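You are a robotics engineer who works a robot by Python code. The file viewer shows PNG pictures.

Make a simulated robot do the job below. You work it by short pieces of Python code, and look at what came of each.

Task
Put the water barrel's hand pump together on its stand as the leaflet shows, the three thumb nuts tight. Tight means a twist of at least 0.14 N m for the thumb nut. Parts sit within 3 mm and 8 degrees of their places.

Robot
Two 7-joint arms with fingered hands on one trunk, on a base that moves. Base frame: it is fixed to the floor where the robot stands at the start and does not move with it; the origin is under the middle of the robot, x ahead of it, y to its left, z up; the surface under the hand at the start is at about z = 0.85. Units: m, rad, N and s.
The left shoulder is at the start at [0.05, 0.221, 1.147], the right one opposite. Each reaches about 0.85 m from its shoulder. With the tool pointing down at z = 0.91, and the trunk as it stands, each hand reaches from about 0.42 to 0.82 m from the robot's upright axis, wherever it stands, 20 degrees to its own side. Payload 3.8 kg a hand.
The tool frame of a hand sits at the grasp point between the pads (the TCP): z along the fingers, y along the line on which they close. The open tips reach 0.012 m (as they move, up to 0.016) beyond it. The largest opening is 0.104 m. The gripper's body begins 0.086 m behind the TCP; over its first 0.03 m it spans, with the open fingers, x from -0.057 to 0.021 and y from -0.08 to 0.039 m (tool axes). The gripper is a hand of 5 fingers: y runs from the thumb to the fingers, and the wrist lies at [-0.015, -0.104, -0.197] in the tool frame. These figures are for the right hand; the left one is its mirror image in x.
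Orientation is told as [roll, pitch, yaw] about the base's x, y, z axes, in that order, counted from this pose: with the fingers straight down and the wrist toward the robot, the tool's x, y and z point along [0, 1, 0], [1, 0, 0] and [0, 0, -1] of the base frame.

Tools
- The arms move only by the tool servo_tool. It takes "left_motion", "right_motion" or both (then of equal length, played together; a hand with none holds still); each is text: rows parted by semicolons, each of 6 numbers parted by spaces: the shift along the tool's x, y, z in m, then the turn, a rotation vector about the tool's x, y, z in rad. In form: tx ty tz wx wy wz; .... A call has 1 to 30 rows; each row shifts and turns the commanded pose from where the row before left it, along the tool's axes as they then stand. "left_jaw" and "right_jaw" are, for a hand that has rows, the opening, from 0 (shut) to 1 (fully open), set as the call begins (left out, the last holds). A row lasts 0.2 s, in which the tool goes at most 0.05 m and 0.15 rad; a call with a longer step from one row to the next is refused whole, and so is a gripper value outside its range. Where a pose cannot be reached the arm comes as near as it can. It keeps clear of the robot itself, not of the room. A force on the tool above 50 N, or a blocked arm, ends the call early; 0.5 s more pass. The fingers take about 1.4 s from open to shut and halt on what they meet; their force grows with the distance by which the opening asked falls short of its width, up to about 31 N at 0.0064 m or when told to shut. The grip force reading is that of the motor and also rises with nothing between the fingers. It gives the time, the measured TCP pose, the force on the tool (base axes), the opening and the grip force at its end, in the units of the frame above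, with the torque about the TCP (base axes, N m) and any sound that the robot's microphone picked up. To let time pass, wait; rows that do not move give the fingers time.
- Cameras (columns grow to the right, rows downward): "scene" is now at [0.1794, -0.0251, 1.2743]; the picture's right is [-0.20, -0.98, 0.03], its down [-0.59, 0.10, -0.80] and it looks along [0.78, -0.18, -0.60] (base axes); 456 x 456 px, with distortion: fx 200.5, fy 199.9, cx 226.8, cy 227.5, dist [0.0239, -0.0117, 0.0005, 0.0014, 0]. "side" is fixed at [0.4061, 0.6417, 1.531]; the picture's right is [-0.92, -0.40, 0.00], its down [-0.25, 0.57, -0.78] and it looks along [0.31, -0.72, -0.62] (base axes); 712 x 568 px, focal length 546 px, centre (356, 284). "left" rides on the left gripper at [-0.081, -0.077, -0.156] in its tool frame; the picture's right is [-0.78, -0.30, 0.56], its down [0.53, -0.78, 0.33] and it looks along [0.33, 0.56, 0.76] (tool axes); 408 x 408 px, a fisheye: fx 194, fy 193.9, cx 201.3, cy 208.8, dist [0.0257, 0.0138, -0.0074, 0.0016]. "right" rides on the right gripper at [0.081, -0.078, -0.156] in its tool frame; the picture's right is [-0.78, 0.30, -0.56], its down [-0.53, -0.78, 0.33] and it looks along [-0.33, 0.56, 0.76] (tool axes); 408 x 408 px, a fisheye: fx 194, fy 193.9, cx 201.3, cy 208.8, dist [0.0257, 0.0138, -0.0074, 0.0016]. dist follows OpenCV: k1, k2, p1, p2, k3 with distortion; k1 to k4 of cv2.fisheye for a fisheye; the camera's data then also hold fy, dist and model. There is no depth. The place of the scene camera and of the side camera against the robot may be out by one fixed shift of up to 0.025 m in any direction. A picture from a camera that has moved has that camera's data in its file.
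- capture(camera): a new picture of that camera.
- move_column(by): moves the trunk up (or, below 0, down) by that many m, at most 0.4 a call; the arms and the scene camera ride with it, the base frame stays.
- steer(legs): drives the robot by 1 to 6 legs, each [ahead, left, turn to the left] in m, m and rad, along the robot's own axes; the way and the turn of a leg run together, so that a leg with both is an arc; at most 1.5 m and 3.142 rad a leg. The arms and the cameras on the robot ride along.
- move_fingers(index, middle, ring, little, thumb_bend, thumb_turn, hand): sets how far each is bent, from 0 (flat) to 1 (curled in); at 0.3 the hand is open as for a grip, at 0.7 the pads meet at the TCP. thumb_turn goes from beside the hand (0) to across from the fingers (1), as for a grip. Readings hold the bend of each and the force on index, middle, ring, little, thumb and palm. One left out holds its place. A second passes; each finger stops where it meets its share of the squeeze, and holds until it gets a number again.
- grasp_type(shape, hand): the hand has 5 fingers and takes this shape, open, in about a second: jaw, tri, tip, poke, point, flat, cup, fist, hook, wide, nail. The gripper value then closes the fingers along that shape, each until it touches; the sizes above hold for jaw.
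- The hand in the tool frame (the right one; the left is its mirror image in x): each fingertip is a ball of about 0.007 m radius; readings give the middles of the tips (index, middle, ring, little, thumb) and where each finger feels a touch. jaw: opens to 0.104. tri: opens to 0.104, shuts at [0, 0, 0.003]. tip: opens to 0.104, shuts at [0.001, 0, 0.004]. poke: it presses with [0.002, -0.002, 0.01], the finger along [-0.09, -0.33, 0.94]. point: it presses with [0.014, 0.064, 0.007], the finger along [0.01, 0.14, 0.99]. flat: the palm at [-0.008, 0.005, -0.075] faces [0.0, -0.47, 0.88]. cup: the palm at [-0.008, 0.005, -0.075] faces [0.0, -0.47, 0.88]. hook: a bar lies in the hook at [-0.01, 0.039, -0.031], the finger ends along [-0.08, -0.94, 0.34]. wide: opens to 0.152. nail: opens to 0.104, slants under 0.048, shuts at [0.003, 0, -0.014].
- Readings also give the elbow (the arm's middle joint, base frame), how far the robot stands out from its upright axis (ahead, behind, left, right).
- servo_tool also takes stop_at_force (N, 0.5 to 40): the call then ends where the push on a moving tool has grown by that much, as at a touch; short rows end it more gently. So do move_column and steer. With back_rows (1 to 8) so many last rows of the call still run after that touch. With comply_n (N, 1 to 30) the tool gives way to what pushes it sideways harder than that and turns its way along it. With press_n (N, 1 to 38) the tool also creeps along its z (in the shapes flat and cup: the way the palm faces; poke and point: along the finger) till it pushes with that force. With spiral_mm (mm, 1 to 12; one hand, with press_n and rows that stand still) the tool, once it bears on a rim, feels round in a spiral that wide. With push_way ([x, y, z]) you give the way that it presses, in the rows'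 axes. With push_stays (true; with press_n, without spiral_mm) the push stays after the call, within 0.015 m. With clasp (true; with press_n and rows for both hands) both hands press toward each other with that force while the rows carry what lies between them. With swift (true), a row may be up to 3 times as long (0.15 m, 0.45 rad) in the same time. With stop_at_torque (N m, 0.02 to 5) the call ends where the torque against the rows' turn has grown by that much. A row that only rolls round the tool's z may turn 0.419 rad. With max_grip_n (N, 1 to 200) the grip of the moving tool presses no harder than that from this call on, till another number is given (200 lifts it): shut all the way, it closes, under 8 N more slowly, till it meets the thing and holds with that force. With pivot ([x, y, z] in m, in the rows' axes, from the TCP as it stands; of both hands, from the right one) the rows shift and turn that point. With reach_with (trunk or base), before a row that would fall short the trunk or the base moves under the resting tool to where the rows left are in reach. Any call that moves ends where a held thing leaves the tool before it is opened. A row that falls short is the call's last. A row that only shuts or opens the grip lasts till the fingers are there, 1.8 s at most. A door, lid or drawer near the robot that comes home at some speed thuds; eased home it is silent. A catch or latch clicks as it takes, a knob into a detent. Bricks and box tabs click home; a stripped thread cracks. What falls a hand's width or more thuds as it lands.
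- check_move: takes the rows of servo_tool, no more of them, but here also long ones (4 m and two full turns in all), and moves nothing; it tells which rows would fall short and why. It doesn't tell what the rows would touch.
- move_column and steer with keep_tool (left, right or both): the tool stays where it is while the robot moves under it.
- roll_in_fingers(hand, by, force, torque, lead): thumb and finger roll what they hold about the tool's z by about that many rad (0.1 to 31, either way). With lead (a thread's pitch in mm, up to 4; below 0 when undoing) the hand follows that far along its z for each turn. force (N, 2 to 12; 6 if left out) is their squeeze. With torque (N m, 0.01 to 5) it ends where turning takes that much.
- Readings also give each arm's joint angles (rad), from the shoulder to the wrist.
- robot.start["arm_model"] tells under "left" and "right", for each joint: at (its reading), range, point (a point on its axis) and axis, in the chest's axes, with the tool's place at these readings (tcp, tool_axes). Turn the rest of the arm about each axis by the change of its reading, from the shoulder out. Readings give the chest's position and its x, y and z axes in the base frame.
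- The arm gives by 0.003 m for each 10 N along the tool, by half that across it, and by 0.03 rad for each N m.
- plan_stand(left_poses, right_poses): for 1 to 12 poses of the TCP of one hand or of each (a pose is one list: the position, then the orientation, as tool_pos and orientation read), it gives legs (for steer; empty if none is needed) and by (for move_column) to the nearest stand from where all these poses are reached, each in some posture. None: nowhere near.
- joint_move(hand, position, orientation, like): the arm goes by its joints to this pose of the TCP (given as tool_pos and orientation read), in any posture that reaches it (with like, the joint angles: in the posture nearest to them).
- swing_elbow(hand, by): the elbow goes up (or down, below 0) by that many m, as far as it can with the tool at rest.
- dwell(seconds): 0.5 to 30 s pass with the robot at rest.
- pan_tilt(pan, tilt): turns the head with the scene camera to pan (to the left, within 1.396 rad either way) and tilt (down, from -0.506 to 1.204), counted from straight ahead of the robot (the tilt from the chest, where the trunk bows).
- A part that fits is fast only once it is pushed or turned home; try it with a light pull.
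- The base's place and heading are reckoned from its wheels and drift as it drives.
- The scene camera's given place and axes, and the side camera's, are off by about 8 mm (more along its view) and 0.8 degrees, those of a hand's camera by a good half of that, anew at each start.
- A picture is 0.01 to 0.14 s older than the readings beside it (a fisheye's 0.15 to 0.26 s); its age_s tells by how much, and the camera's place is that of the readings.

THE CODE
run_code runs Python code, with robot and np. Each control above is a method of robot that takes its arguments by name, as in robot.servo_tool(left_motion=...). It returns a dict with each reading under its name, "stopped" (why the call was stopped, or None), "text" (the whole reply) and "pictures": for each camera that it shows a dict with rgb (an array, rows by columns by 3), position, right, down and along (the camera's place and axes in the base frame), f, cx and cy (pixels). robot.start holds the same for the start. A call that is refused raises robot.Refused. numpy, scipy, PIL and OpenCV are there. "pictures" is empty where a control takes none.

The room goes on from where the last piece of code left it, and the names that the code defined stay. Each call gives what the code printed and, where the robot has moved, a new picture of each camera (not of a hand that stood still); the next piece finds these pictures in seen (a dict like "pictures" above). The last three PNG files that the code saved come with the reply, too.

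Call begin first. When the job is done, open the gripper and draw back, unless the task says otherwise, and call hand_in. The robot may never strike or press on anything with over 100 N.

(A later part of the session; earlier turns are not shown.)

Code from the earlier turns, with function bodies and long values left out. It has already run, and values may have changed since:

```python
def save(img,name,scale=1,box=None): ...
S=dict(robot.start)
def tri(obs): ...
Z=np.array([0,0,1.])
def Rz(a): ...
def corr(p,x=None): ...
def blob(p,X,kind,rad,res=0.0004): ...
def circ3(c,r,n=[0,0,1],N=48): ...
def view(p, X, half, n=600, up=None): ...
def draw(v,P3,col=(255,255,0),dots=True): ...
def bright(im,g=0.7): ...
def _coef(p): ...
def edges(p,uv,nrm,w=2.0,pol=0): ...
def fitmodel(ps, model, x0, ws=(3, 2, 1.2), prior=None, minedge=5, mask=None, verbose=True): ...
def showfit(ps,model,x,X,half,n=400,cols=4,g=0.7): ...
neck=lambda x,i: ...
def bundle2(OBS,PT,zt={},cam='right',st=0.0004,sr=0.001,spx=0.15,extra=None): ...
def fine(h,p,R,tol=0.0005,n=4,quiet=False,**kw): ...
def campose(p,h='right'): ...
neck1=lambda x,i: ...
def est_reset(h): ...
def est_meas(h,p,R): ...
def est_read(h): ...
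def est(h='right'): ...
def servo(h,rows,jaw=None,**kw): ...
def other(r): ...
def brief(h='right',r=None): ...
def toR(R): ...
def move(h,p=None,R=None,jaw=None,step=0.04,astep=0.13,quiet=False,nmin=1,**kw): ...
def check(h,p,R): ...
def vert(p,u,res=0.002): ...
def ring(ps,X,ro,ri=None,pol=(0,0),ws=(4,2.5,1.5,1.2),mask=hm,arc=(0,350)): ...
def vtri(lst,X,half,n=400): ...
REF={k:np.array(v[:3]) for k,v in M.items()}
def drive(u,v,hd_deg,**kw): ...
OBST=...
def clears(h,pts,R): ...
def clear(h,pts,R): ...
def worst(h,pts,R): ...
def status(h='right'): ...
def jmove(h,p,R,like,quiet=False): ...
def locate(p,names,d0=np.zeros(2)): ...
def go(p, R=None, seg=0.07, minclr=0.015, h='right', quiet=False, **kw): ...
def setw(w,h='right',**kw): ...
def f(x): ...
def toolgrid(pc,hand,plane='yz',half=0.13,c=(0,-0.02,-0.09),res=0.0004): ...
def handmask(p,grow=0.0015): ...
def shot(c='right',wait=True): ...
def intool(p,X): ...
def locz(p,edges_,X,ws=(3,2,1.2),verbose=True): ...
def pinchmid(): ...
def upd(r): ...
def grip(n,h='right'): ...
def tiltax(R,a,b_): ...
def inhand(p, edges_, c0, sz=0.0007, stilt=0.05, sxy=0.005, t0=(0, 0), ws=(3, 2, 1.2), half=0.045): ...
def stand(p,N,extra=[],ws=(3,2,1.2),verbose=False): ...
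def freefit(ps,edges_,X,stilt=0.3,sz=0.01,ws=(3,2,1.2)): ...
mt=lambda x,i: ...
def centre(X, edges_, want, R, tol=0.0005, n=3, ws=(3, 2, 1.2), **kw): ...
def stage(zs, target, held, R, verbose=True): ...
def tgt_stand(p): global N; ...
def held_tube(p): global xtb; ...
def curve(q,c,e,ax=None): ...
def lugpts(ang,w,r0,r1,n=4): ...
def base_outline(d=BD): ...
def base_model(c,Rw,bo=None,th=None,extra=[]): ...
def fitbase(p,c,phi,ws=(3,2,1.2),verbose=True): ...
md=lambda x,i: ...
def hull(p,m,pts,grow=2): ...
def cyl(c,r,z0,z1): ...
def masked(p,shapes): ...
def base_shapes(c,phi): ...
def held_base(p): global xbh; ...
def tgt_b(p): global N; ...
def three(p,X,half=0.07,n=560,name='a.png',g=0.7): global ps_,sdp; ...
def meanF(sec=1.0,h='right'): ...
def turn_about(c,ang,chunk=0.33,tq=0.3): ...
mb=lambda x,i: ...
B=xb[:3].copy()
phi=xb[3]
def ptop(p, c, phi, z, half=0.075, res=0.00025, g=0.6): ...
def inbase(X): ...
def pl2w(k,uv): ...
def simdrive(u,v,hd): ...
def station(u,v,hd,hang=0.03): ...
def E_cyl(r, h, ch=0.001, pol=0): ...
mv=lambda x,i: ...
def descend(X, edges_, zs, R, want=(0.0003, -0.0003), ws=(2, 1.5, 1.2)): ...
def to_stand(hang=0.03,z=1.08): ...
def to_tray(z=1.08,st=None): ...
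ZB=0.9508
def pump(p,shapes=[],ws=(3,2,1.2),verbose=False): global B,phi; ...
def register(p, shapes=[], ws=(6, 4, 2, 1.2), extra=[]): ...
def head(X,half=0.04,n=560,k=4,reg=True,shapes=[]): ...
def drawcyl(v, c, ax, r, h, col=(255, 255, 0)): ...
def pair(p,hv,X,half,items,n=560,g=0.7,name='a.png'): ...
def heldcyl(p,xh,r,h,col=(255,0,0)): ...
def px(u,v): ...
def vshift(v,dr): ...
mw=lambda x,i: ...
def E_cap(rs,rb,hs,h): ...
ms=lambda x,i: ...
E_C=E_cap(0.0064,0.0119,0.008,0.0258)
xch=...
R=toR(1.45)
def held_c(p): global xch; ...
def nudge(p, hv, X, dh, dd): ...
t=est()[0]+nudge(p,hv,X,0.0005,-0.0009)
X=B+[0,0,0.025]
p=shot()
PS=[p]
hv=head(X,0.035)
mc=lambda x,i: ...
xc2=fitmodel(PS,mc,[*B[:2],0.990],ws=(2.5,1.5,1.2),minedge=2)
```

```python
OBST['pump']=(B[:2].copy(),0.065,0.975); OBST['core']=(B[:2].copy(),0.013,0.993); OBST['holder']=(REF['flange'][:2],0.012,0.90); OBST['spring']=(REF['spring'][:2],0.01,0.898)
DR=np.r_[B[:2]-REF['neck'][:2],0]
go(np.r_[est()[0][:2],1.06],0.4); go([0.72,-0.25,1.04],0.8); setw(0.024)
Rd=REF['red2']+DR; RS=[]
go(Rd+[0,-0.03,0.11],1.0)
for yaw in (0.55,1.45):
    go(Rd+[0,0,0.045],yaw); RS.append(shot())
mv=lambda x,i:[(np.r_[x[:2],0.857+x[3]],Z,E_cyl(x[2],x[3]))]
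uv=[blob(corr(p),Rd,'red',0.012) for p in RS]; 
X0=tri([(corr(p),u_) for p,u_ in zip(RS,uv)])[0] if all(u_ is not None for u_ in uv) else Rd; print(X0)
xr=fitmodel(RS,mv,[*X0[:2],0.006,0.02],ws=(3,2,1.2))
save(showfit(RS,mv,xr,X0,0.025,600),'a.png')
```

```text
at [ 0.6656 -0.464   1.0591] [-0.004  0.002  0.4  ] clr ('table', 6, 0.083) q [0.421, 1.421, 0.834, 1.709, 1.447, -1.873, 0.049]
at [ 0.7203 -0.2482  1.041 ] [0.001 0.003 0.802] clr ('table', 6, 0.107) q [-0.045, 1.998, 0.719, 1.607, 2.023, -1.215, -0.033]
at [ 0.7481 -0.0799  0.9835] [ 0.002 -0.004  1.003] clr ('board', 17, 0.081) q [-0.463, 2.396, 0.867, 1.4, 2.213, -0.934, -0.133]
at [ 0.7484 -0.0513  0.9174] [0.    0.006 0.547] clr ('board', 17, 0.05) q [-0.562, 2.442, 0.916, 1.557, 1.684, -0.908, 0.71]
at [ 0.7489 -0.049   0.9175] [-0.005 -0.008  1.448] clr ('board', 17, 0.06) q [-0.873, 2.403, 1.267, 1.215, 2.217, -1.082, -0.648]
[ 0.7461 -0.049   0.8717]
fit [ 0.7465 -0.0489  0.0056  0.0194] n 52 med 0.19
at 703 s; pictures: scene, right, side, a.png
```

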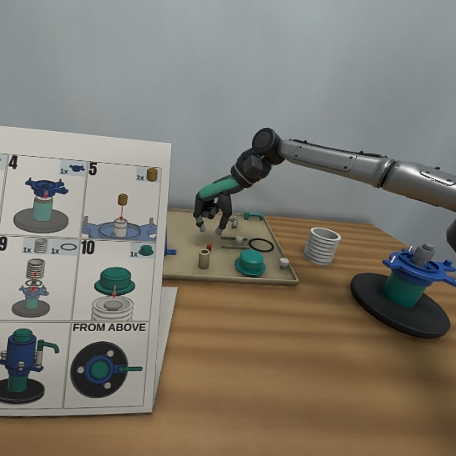

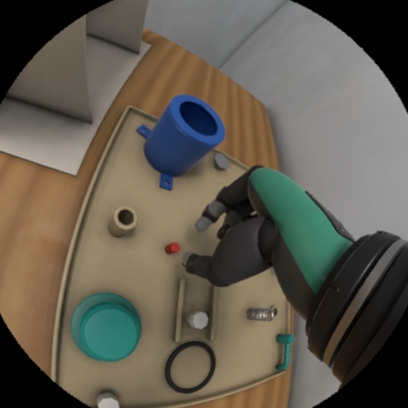

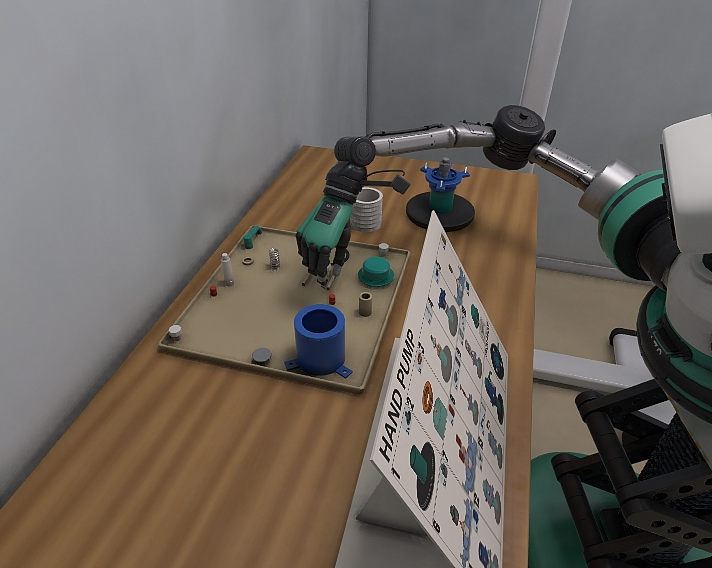

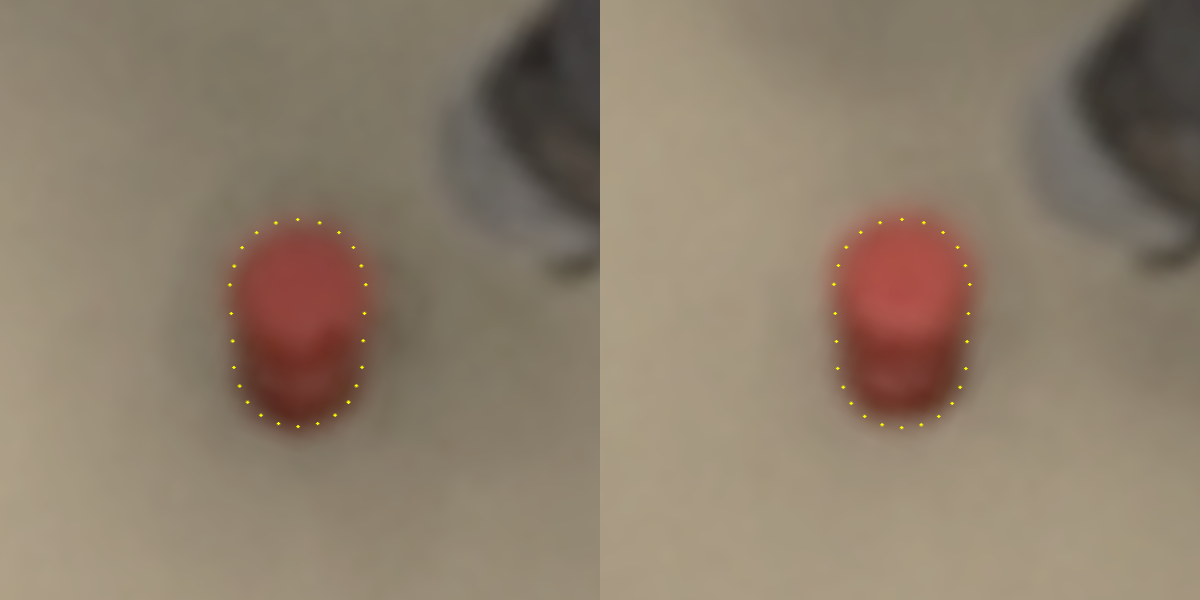

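```python
E_R=E_cyl(0.0056,0.0195); Rd=np.r_[xr[:2],0.8765]; R=toR(1.3); want=(0.0003,-0.0012)
move('right',np.r_[Rd[:2],0.90]-R@np.r_[want,0],R,step=0.01)
Rd,p,m,e=descend(Rd,E_R,[0.888,0.881,0.875],R,want=want); im1=showfit([p],m,Rd[:2],Rd,0.03,560)
def settle(X,edges_,want,tolx=0.0005,toly=0.001,n=4,ws=(2,1.5,1.2)):
    # repeat small up-and-down moves with a sideways correction until the part is centred between the tips
    z0=est()[0][2]
    for i in range(n+1):
        p=shot(); X,m=locz(p,edges_,X,ws=ws,verbose=False); e=intool(p,X)[:2]-np.array(want); print('  settle off mm',np.round(e*1000,1),'z %.4f'%p['tcp'][2])
        if (abs(e[0])<tolx and abs(e[1])<toly) or i==n: return X,p,m,e
        g=0.7
        servo('right',[[e[0]*g,e[1]*g,-0.003,0,0,0],[0,0,0.0015,0,0,0],[0,0,0.0015,0,0,0]],stop_at_force=2.5)
Rd,p,m,e=settle(Rd,E_R,want)
zrel=intool(p,Rd)[2]; grip(4); servo('right',[[0,0,-0.005,0,0,0]]*4); p=shot(); brief(); print(zrel,S.get('right_touch'))
v=view(p,p['tcp']+p['R']@[0,0,0.005],0.03,560); save(np.hstack([im1,bright(v['rgb'])]),'a.png')
```

```text
right t=703 pos [ 0.7472 -0.0476  0.9   ] ori [0.001 0.003 1.299] F [-0.6, -0.7, 0.5] T [0.03, -0.03, -0.01] w 0.0241 grip 0.1 ff [0.1, 0.0, 0.0, 0.0, 0.1, 0.1]
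  z 0.9001 off mm [-0.5 -0.3]
  z 0.8875 off mm [0.4 1.1]
  z 0.8812 off mm [-0.1 -0.6]
  z 0.8752 off mm [0.4 0.2]
  settle off mm [0.5 0.2] z 0.8752
grip w 0.0045 [4.5, 0.1, 0.0, 0.0, 4.6, 0.0] F [-0.3, -0.2, 1.2] touch [[0.0013, 0.0044, 0.0041], None, None, None, [-0.0001, -0.0071, 0.0031]] tips [[0.0015, 0.0089, 0.0055], [-0.009, -0.0031, -0.0556], [-0.0004, -0.0122, 0.0029]]
right t=712 pos [ 0.7474 -0.0483  0.8952] ori [0.001 0.002 1.301] F [-0.4, -0.4, -0.6] T [-0.02, 0.0, 0.01] w 0.0045 grip 4.2 ff [4.5, 0.1, 0.0, 0.0, 4.5, 0.0]
-0.0013353859108737472 [[0.0018, 0.0054, 0.0043], None, None, None, [-0.0001, -0.0073, 0.0024]]
at 712 s; pictures: scene, right, side, a.png
```

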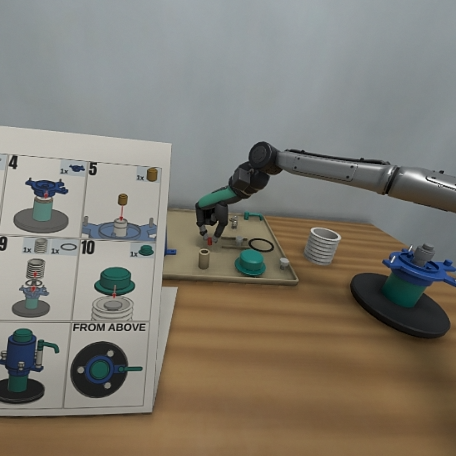

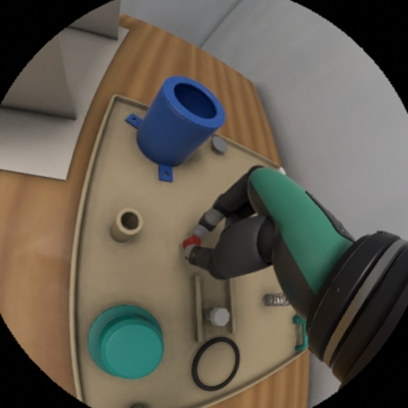

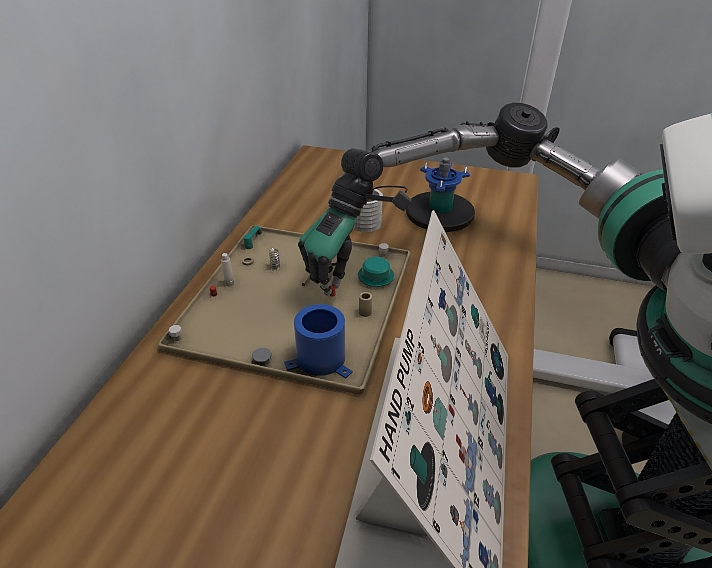

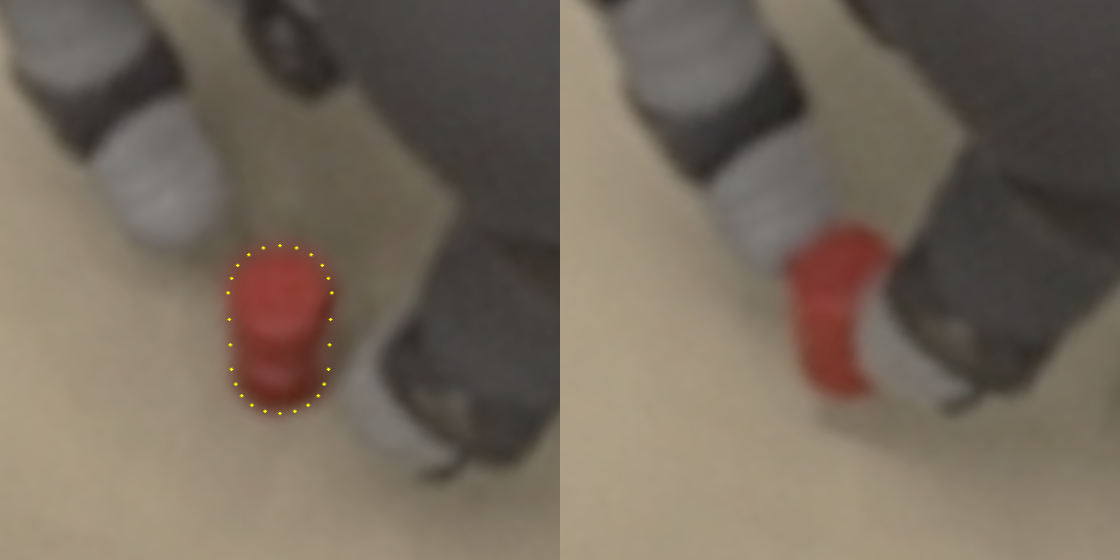

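```python
go(est()[0]+[0,0,0.1],R); go([0.68,-0.33,1.05],1.5); p=shot(); pump(p,verbose=True)
def peg(s): return np.r_[B[:2],ZB]+Rz(phi)@np.array([0,s*0.0195,0.0065])
R=toR(phi-np.pi); xrh=np.array([0.0008,-0.001,-0.0013,0,0])
go(np.r_[peg(-1)[:2],1.03]-R@np.r_[xrh[:2],0],R); p=shot(); pump(p)
move('right',np.r_[peg(-1)[:2],1.0]-R@np.r_[xrh[:2],0],R,step=0.008,stop_at_force=2); p=shot(); pump(p); status()
X=peg(-1)+[0,0,0.02]; hv=head(X,0.035)
pair(p,hv,X,0.035,[(peg(-1),Z,0.0025,0.0065,(255,255,0)),(peg(1),Z,0.0025,0.0065,(255,255,0)),heldcyl(p,xrh,0.0056,0.0195,(0,255,255))])
```

```text
at [ 0.7487 -0.0489  0.995 ] [-0.001 -0.006  1.295] clr ('board', 17, 0.089) q [-0.719, 2.442, 1.241, 1.176, 2.197, -1.15, -0.443]
at [ 0.6809 -0.3293  1.0506] [0.002 0.007 1.502] clr ('pump', 6, 0.105) q [-0.405, 1.829, 1.251, 1.382, 2.213, -1.702, -0.813]
fit [ 0.6619 -0.4481  4.8863] n 70 med 0.22
at [ 0.6442 -0.4519  1.0309] [-0.     0.003  1.747] clr ('table', 6, 0.135) q [-0.143, 1.655, 1.033, 1.281, 2.197, -2.019, -1.196]
right t=724 pos [ 0.6431 -0.4503  1.0002] ori [-0.002 -0.001  1.742] F [-0.2, 0.2, 0.7] T [0.01, 0.01, 0.01] w 0.0070 grip 3.7 ff [4.6, 0.0, 0.0, 0.0, 4.6, 0.0]
right q [-0.154, 1.578, 1.009, 1.365, 2.164, -1.963, -1.203] elbow uv [ 0.3   -0.631] z 1.033 clr ('core', 16, 0.119) chest z 1.0274
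at 731 s; pictures: scene, right, side, a.png
```

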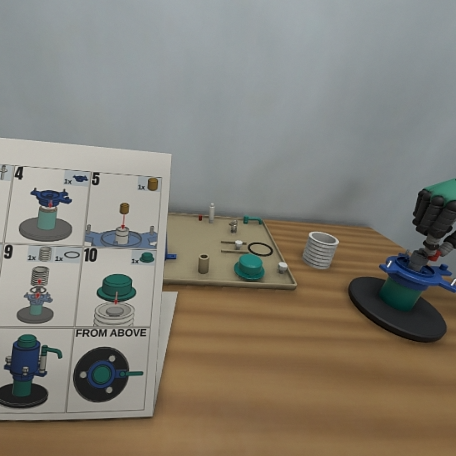

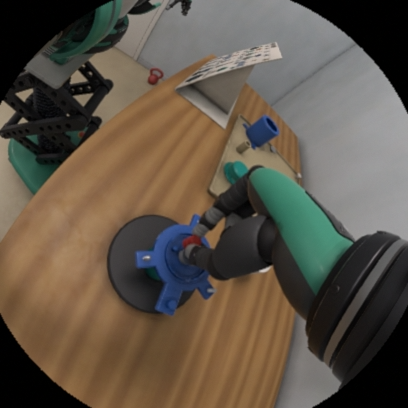

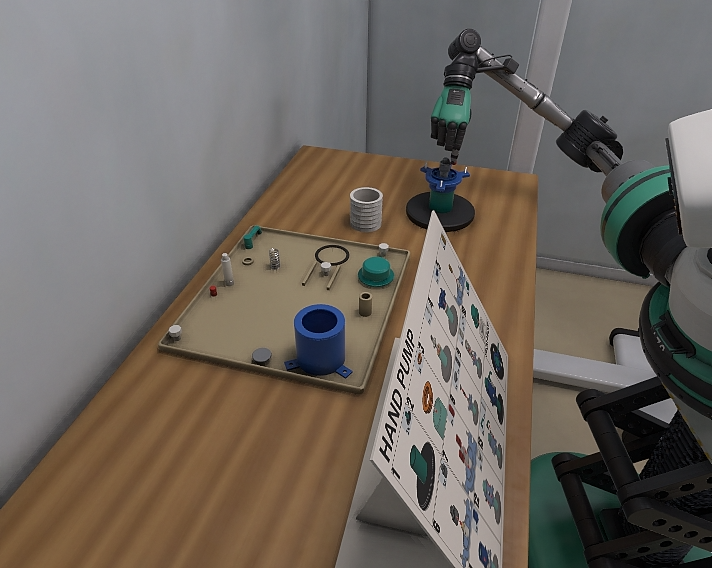

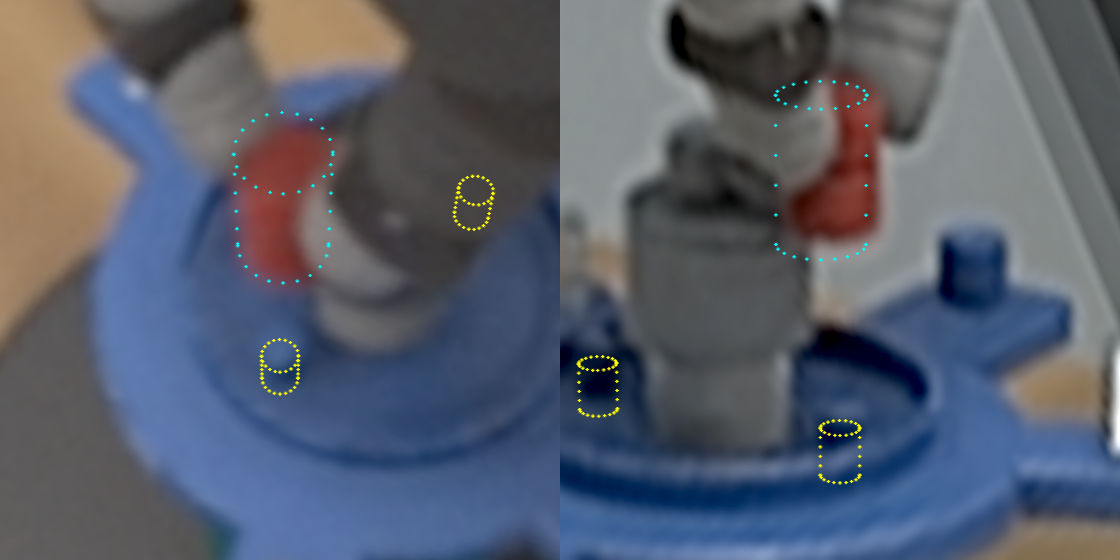

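```python
HP=[-0.44,0.17]
t=est()[0]+nudge(p,hv,X,-0.0007,0.0011)
move('right',np.r_[t[:2],0.978],R,step=0.004,stop_at_force=2); p=shot(); pump(p)
X=peg(-1)+[0,0,0.006]; hv=head(X,0.025,k=6); status()
def raw2(p,hv,X,half,g=0.6,n=560,marks=[],name='a.png'):
    out=[]
    for w in (view(p,X,half,n),dict(hv,rgb=hv['rgb'].copy())):
        w['rgb']=bright(w['rgb'],g); k=w['rgb'].shape[0]/(2*half)
        for t in np.arange(-20,21):
            u=int(round(w['cx']+t*0.001*k)); 
            if 0<=u<w['rgb'].shape[1]: w['rgb'][:(14 if t%5==0 else 7),u]=255; w['rgb'][-(14 if t%5==0 else 7):,u]=255
        w['rgb'][::8,int(round(w['cx']))]=(255,255,0)
        for c,ax,r,h,col in marks: drawcyl(w,c,ax,r,h,col)
        out.append(w['rgb'])
    save(np.hstack(out),name)
raw2(p,hv,X,0.025)
```

```text
right t=733 pos [ 0.6417 -0.4502  0.9776] ori [ 0.002 -0.002  1.746] F [-0.8, 0.0, -0.2] T [0.01, -0.01, 0.03] w 0.0073 grip 3.6 ff [4.5, 0.0, 0.0, 0.0, 4.5, 0.1]
right q [-0.161, 1.529, 0.99, 1.408, 2.145, -1.944, -1.216] elbow uv [ 0.294 -0.634] z 1.019 clr ('core', 16, 0.098) chest z 1.0274
at 742 s; pictures: scene, right, side, a.png
```

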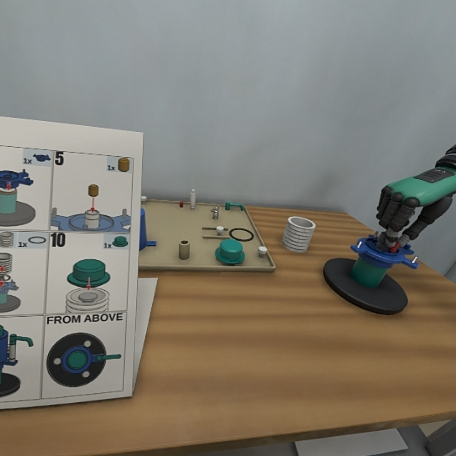

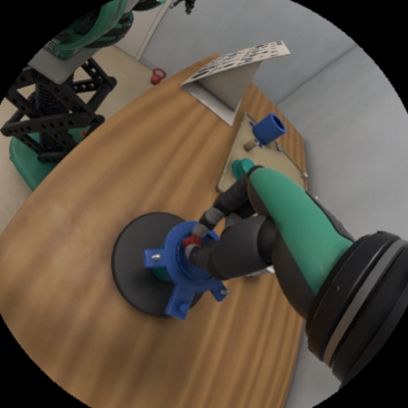

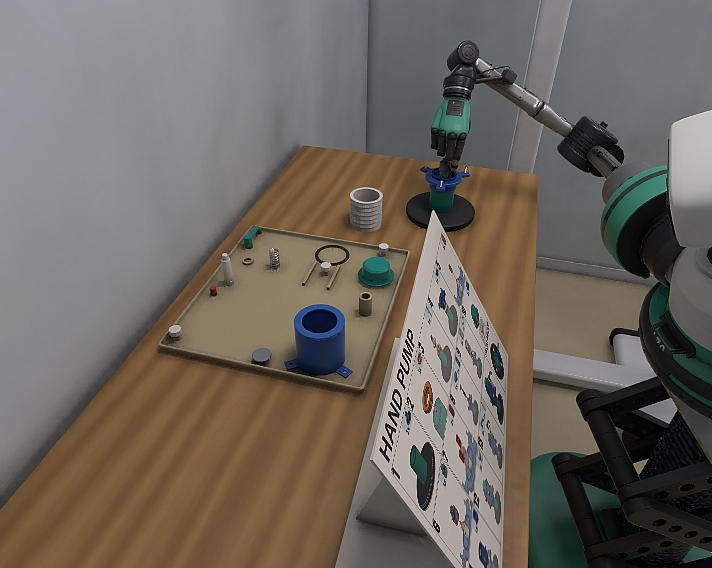

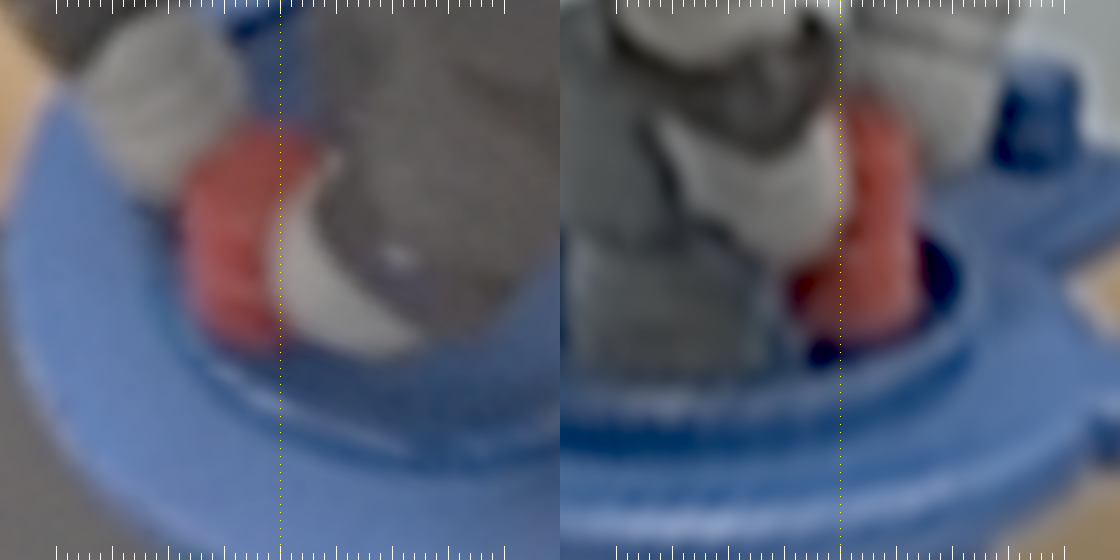

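```python
def overlay(p,X,half,n=700,items=[],g=0.6):
    v=view(p,X,half,n); v['rgb']=bright(v['rgb'],g); c,ax,es=base_model(np.r_[B[:2],ZB],Rz(phi))
    for e_ in es: draw(v,curve(v,c,e_,ax)[0])
    draw(v,circ3(np.r_[B[:2],ZB+0.005],0.0285,N=40),(0,255,0))
    for s in(1,-1): drawcyl(v,peg(s),Z,0.0025,0.0065)
    drawcyl(v,np.r_[B[:2],ZB+0.007]+Rz(phi)@[0.06,0,0],Z,0.0043,0.007)
    for c,ax,r,h,col in items: drawcyl(v,c,ax,r,h,col)
    return v['rgb']
print(B,phi,intool(p,peg(-1)))
ph=shot('scene')
save(np.hstack([overlay(p,B,0.075,800,[heldcyl(p,xrh,0.0056,0.0195,(0,255,255))]),overlay(ph,B,0.075,800,[heldcyl(p,xrh,0.0056,0.0195,(0,255,255))])]),'a.png')
```

```text
[ 0.661  -0.4495  0.9508] 4.886607987050228 [-0.0001 -0.003   0.0207]
at 743 s; pictures: scene, side, a.png
```

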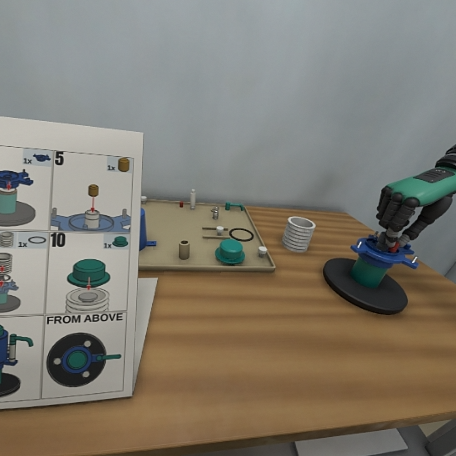

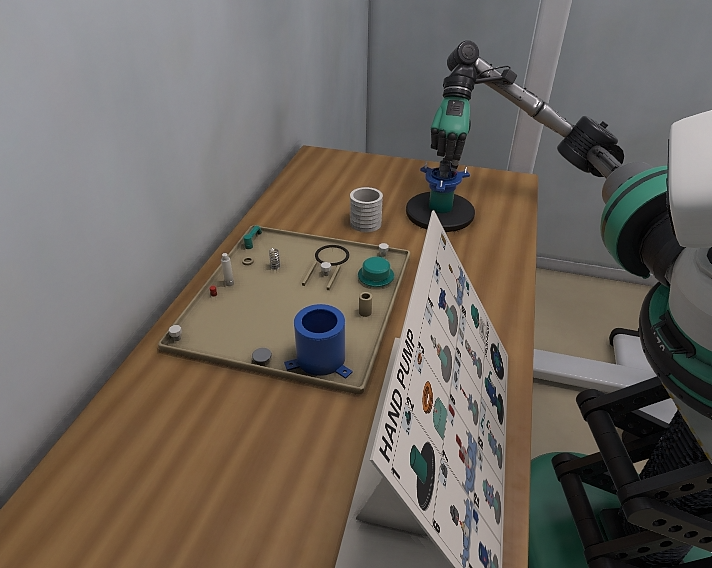

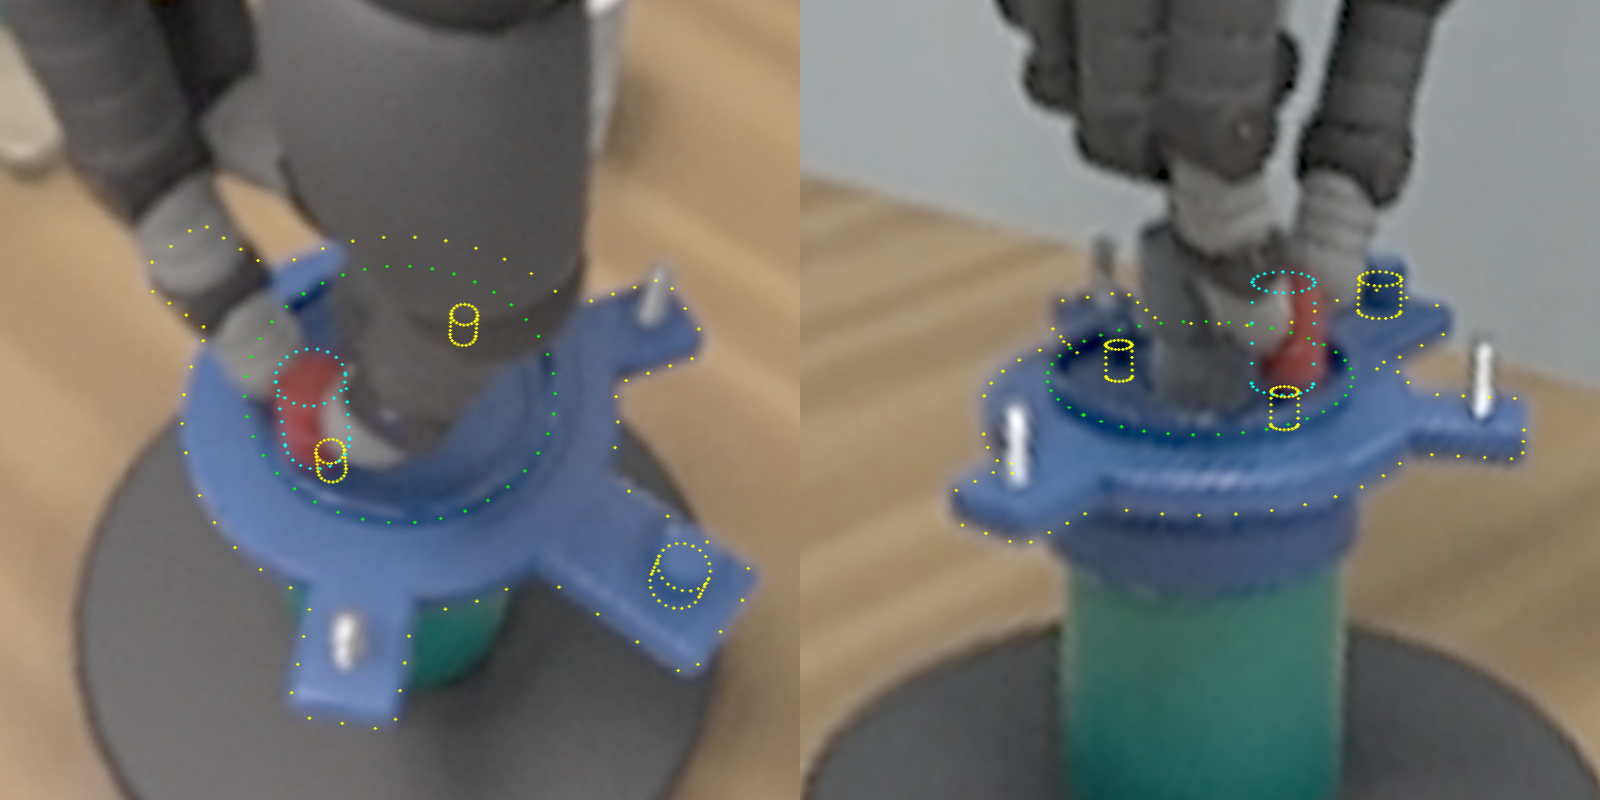

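```python
def align(target,hpt,z,tol=0.0005,n=6,g=0.8,R=None):
    # target(p)-> world point; hpt: tool-frame point that must be over it; small bobbing moves against the arm's stiction
    for i in range(n+1):
        p=shot(); t=target(p); e=t[:2]-(p['tcp']+p['R']@np.asarray(hpt))[:2]; et=p['R'].T@np.r_[e,0]
        print('  align z %.4f tool err mm'%p['tcp'][2],np.round(et[:2]*1000,1))
        if np.hypot(*e)<tol or i==n: return p,e
        dz=p['tcp'][2]-z
        r=servo('right',[[et[0]*g,et[1]*g,-0.003,0,0,0],[0,0,(0.003+dz)/2,0,0,0],[0,0,(0.003+dz)/2,0,0,0]],stop_at_force=2)
def tpeg(s): 
    def f(p): pump(p); return peg(s)
    return f
hp=np.array([0.0011,-0.0013,0.018])
p,e=align(tpeg(-1),hp,0.9775)
r=servo('right',[[0,0,0.001,0,0,0]]*11,stop_at_force=1.5); p=shot(); brief(); pump(p); print(intool(p,peg(-1)),S.get('right_touch'))
X=peg(-1)+[0,0,0.004]; hv=head(X,0.025,k=4); raw2(p,hv,X,0.025)
```

```text
align z 0.9780 tool err mm [-1.2 -1.8]
  align z 0.9775 tool err mm [ 0.4 -0.5]
  align z 0.9776 tool err mm [-0.5  1.2]
  align z 0.9774 tool err mm [ 0.3 -0.5]
  align z 0.9775 tool err mm [-0.  -0.2]
   >> stopped in row 6 (right hand): the force on the tool changed by as much as was asked; the commanded pose now lies on the row's line, as far along as the tool got
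right t=752 pos [ 0.6439 -0.4491  0.9751] ori [ 0.002 -0.004  1.748] F [0.2, -0.2, 1.0] T [0.01, -0.01, 0.0] w 0.0073 grip 3.8 ff [4.7, 0.0, 0.0, 0.0, 4.9, 0.0]
[ 0.0022 -0.0022  0.0178] [[0.0012, 0.0047, 0.0037], None, None, None, [0.0, -0.0059, 0.0026]]
at 758 s; pictures: scene, side, a.png
```

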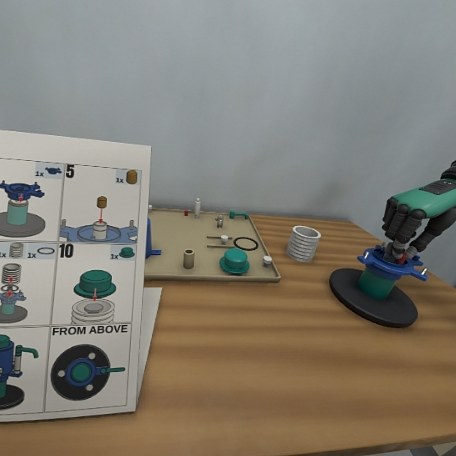

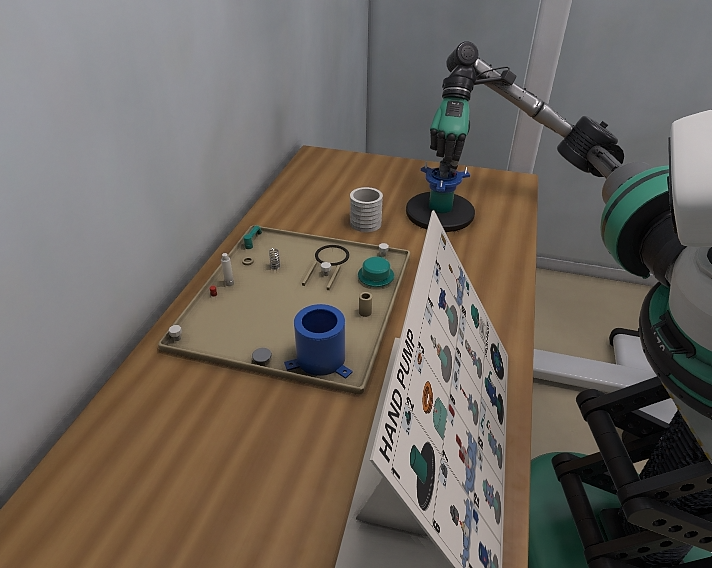

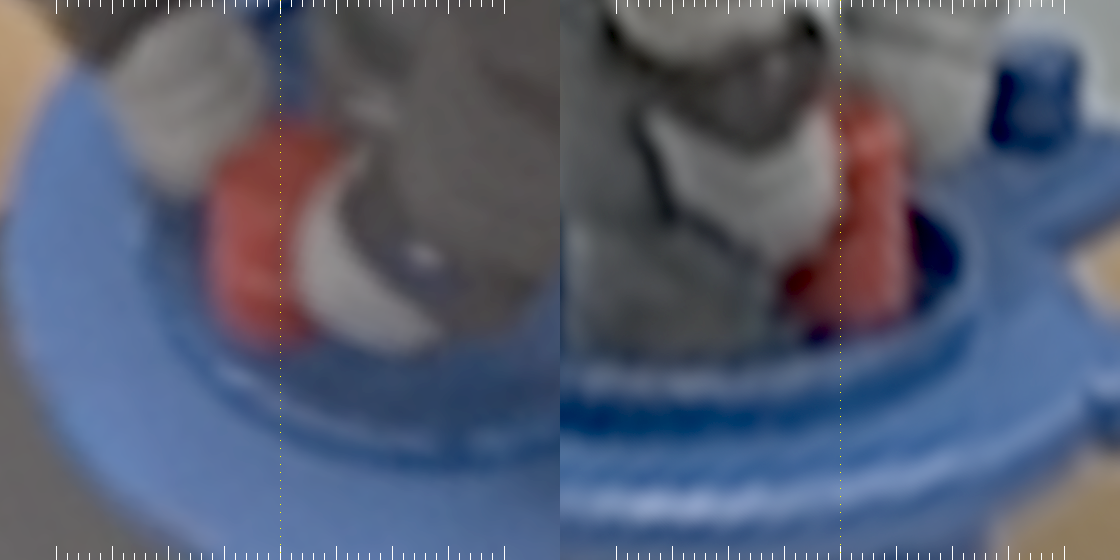

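```python
print(S.keys())
brief()
print(OBST)
```

```text
dict_keys(['stopped', 'text', 'time_s', 'left_tool_pos', 'left_orientation', 'left_force', 'left_torque', 'left_width', 'left_finger_force', 'left_shape', 'left_bend', 'left_finger forces', 'left_fingertips', 'left_joint angles', 'left_elbow', 'right_tool_pos', 'right_orientation', 'right_force', 'right_torque', 'right_width', 'right_finger_force', 'right_shape', 'right_bend', 'right_finger forces', 'right_fingertips', 'right_joint angles', 'right_elbow', 'trunk travel left (down, up)', 'robot x, y, heading', 'stands out', 'chest position', 'chest axes', 'head pan, tilt', 'pictures', 'arm_model', 'taken', "left joints allow a turn about the tool's z of", 'left hand out of reach, approached as far as the arm can', 'left_mean force', 'right_mean force', "right joints allow a turn about the tool's z of", 'right hand out of reach, approached as far as the arm can', 'stopped in row 8 (right hand)', 'stopped in row 4 (right hand)', 'stopped in row 7 (right hand)', 'stopped in row 6 (right hand)', 'stopped in row 18 (right hand)', 'stopped in row 5 (right hand)', 'stopped in row 10 (right hand)', 'heard', 'stopped in row 14 (right hand)', 'right_touch'])
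right t=758 pos [ 0.6439 -0.4491  0.9751] ori [ 0.002 -0.004  1.748] F [1.1, -1.1, 1.8] T [-0.02, -0.04, -0.01] w 0.0063 grip 4.4 ff [4.3, 0.0, 0.1, 0.1, 4.5, 0.0]
{'pump': (array([ 0.6608, -0.4495]), 0.065, 0.975), 'housing': (array([0.7022, 0.08  ]), 0.042, 0.944), 'spring': (array([ 0.9008, -0.1061]), 0.01, 0.898), 'riser': (array([ 0.954, -0.02 ]), 0.008, 0.93), 'bellows': (array([ 0.8014, -0.3377]), 0.037, 0.93), 'core': (array([ 0.6608, -0.4495]), 0.013, 0.993), 'holder': (array([ 0.6809, -0.0513]), 0.012, 0.9)}
at 758 s; pictures: none, as the robot has not moved
```

```python
p=shot(); pump(p); print(B,np.degrees(phi), intool(p,peg(-1)))
three(p,peg(-1),0.035)
```

```text
[ 0.6607 -0.4487  0.9508] 279.57450089108636 [ 0.0019 -0.0023  0.018 ]
at 758 s; pictures: scene, side, a.png
```

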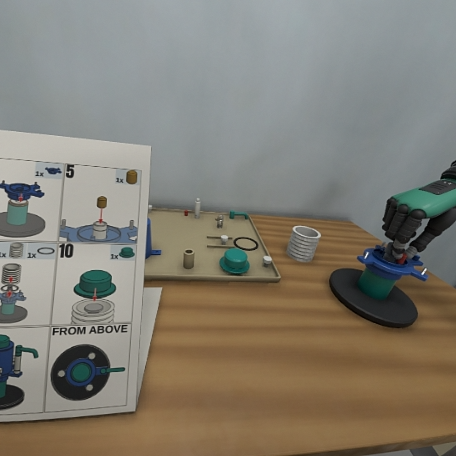

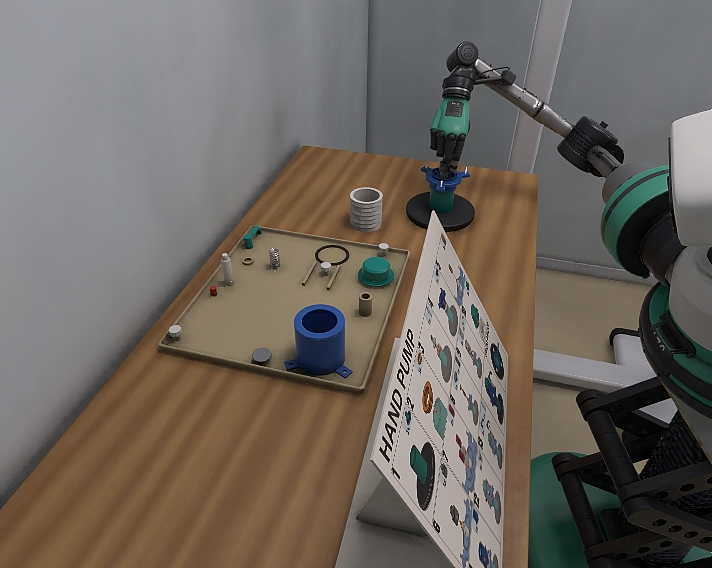

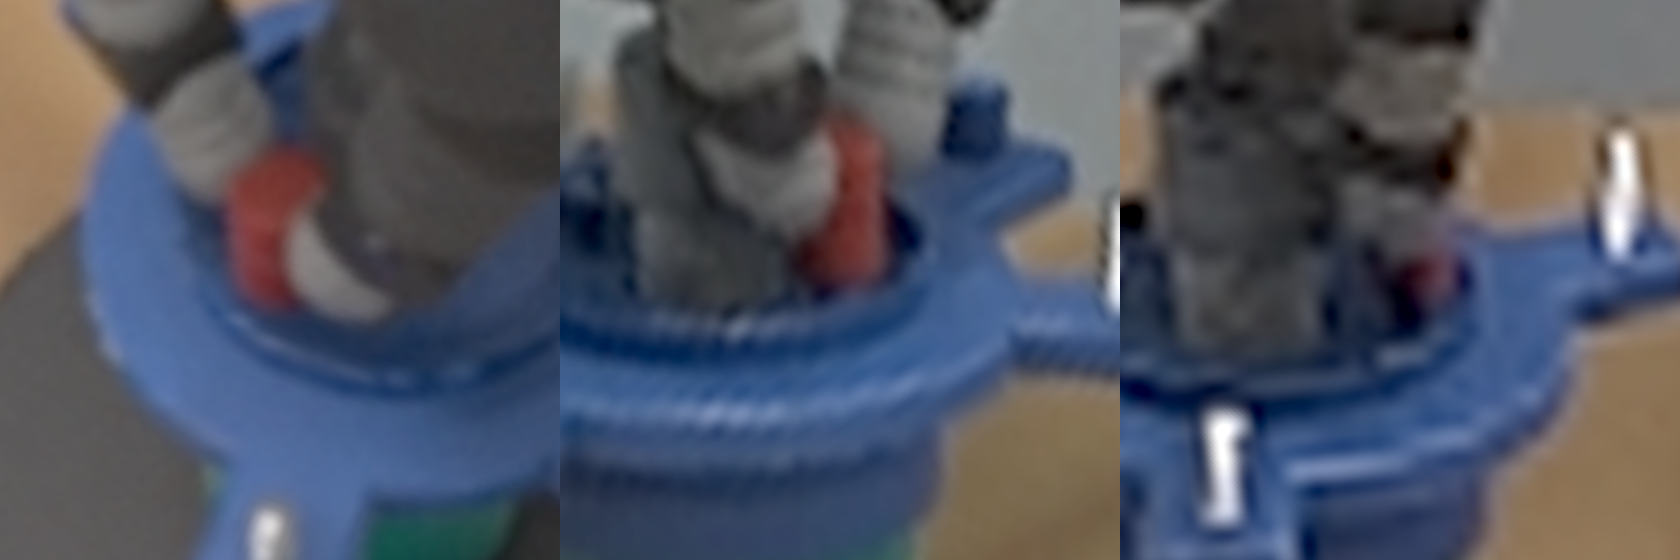

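```python
meanF(1.5)
R=est()[1]
r=servo('right',[[0,0,-0.002,0,0,0],[0.0008,-0.001,-0.001,0,0,0],[0,0,0,0,0,0]]); meanF(1.5)
p=shot(); pump(p); print(intool(p,peg(-1)))
r=servo('right',[[0,0,0.001,0,0,0]]*10,stop_at_force=2.5); brief(); print(r['stopped'], r.get('heard')); meanF(1.0)
p=shot(); pump(p); print(intool(p,peg(-1)))
three(p,peg(-1),0.035)
```

```text
meanF [0.26, -0.18, 1.46] T [0.0, -0.01, 0.01] pos [0.642, -0.4498, 0.9753]
meanF [0.11, 0.23, -0.31] T [0.01, 0.0, -0.01] pos [0.6427, -0.45, 0.979]
[ 0.0009 -0.0016  0.0213]
   >> stopped in row 6 (right hand): the force on the tool changed by as much as was asked; the commanded pose now lies on the row's line, as far along as the tool got
right t=764 pos [ 0.6422 -0.4496  0.9763] ori [ 0.004 -0.004  1.747] F [0.6, 0.2, 1.1] T [0.02, 0.0, 0.01] w 0.0061 grip 3.7 ff [5.1, 0.1, 0.0, 0.1, 5.1, 0.0]
stopped in row 6 (right hand): the force on the tool changed by as much as was asked; the commanded pose now lies on the row's line, as far along as the tool got None
meanF [0.25, -0.1, 1.59] T [-0.01, -0.02, 0.02] pos [0.6422, -0.4496, 0.9765]
[ 0.0015 -0.0019  0.0186]
at 766 s; pictures: scene, side, a.png
```

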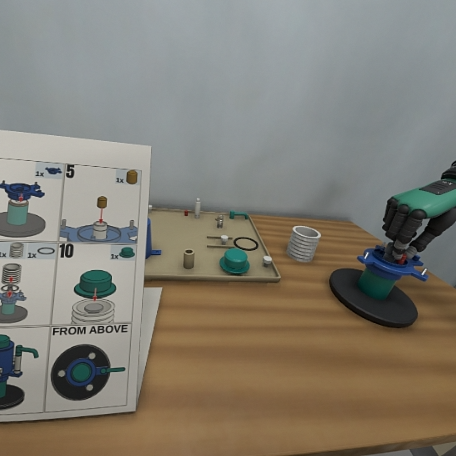

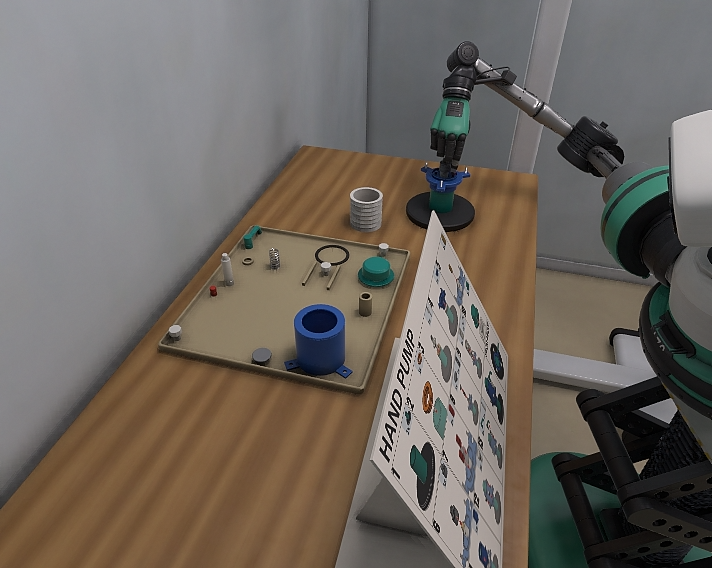

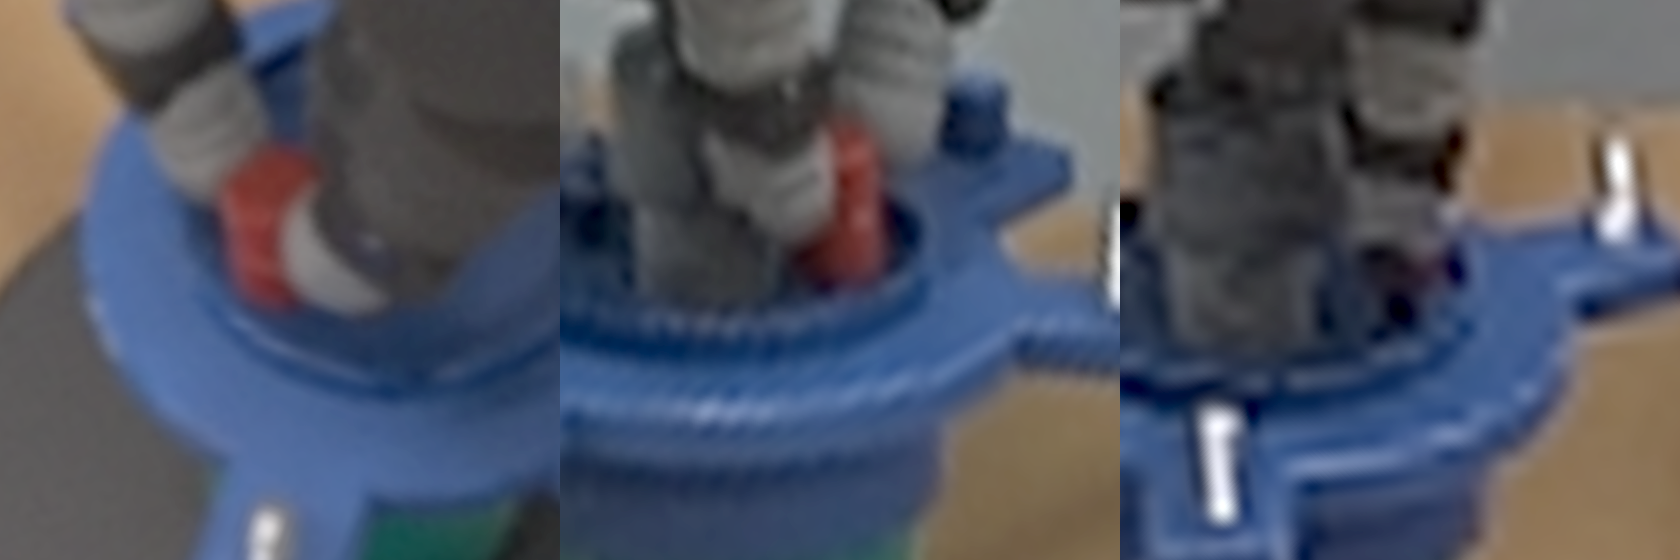

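```python
r=servo('right',[[0,0,-0.0025,0,0,0]]*2+[np.zeros(6)]); meanF(1.0)
p=shot(); pump(p); print(intool(p,peg(-1)))
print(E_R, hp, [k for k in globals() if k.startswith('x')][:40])
hv=head(peg(-1),0.02,k=6)
raw2(p,hv,peg(-1),0.02,g=0.5)
x,im=inhand(p,E_R,[0.0011,-0.0013,-0.0015]); print(x); save(im,'b.png')
```

```text
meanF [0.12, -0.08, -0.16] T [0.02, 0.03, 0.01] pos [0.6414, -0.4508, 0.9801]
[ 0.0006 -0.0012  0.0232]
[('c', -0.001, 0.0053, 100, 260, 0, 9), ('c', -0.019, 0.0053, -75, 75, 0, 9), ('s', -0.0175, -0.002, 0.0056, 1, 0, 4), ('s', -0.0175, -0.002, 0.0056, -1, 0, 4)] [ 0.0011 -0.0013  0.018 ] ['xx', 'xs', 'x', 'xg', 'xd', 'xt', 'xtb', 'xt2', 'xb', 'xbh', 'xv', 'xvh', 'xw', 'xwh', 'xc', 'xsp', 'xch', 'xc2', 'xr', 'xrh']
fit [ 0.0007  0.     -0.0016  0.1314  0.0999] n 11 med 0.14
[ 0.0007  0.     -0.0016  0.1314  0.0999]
at 777 s; pictures: scene, right, side, a.png, b.png
```

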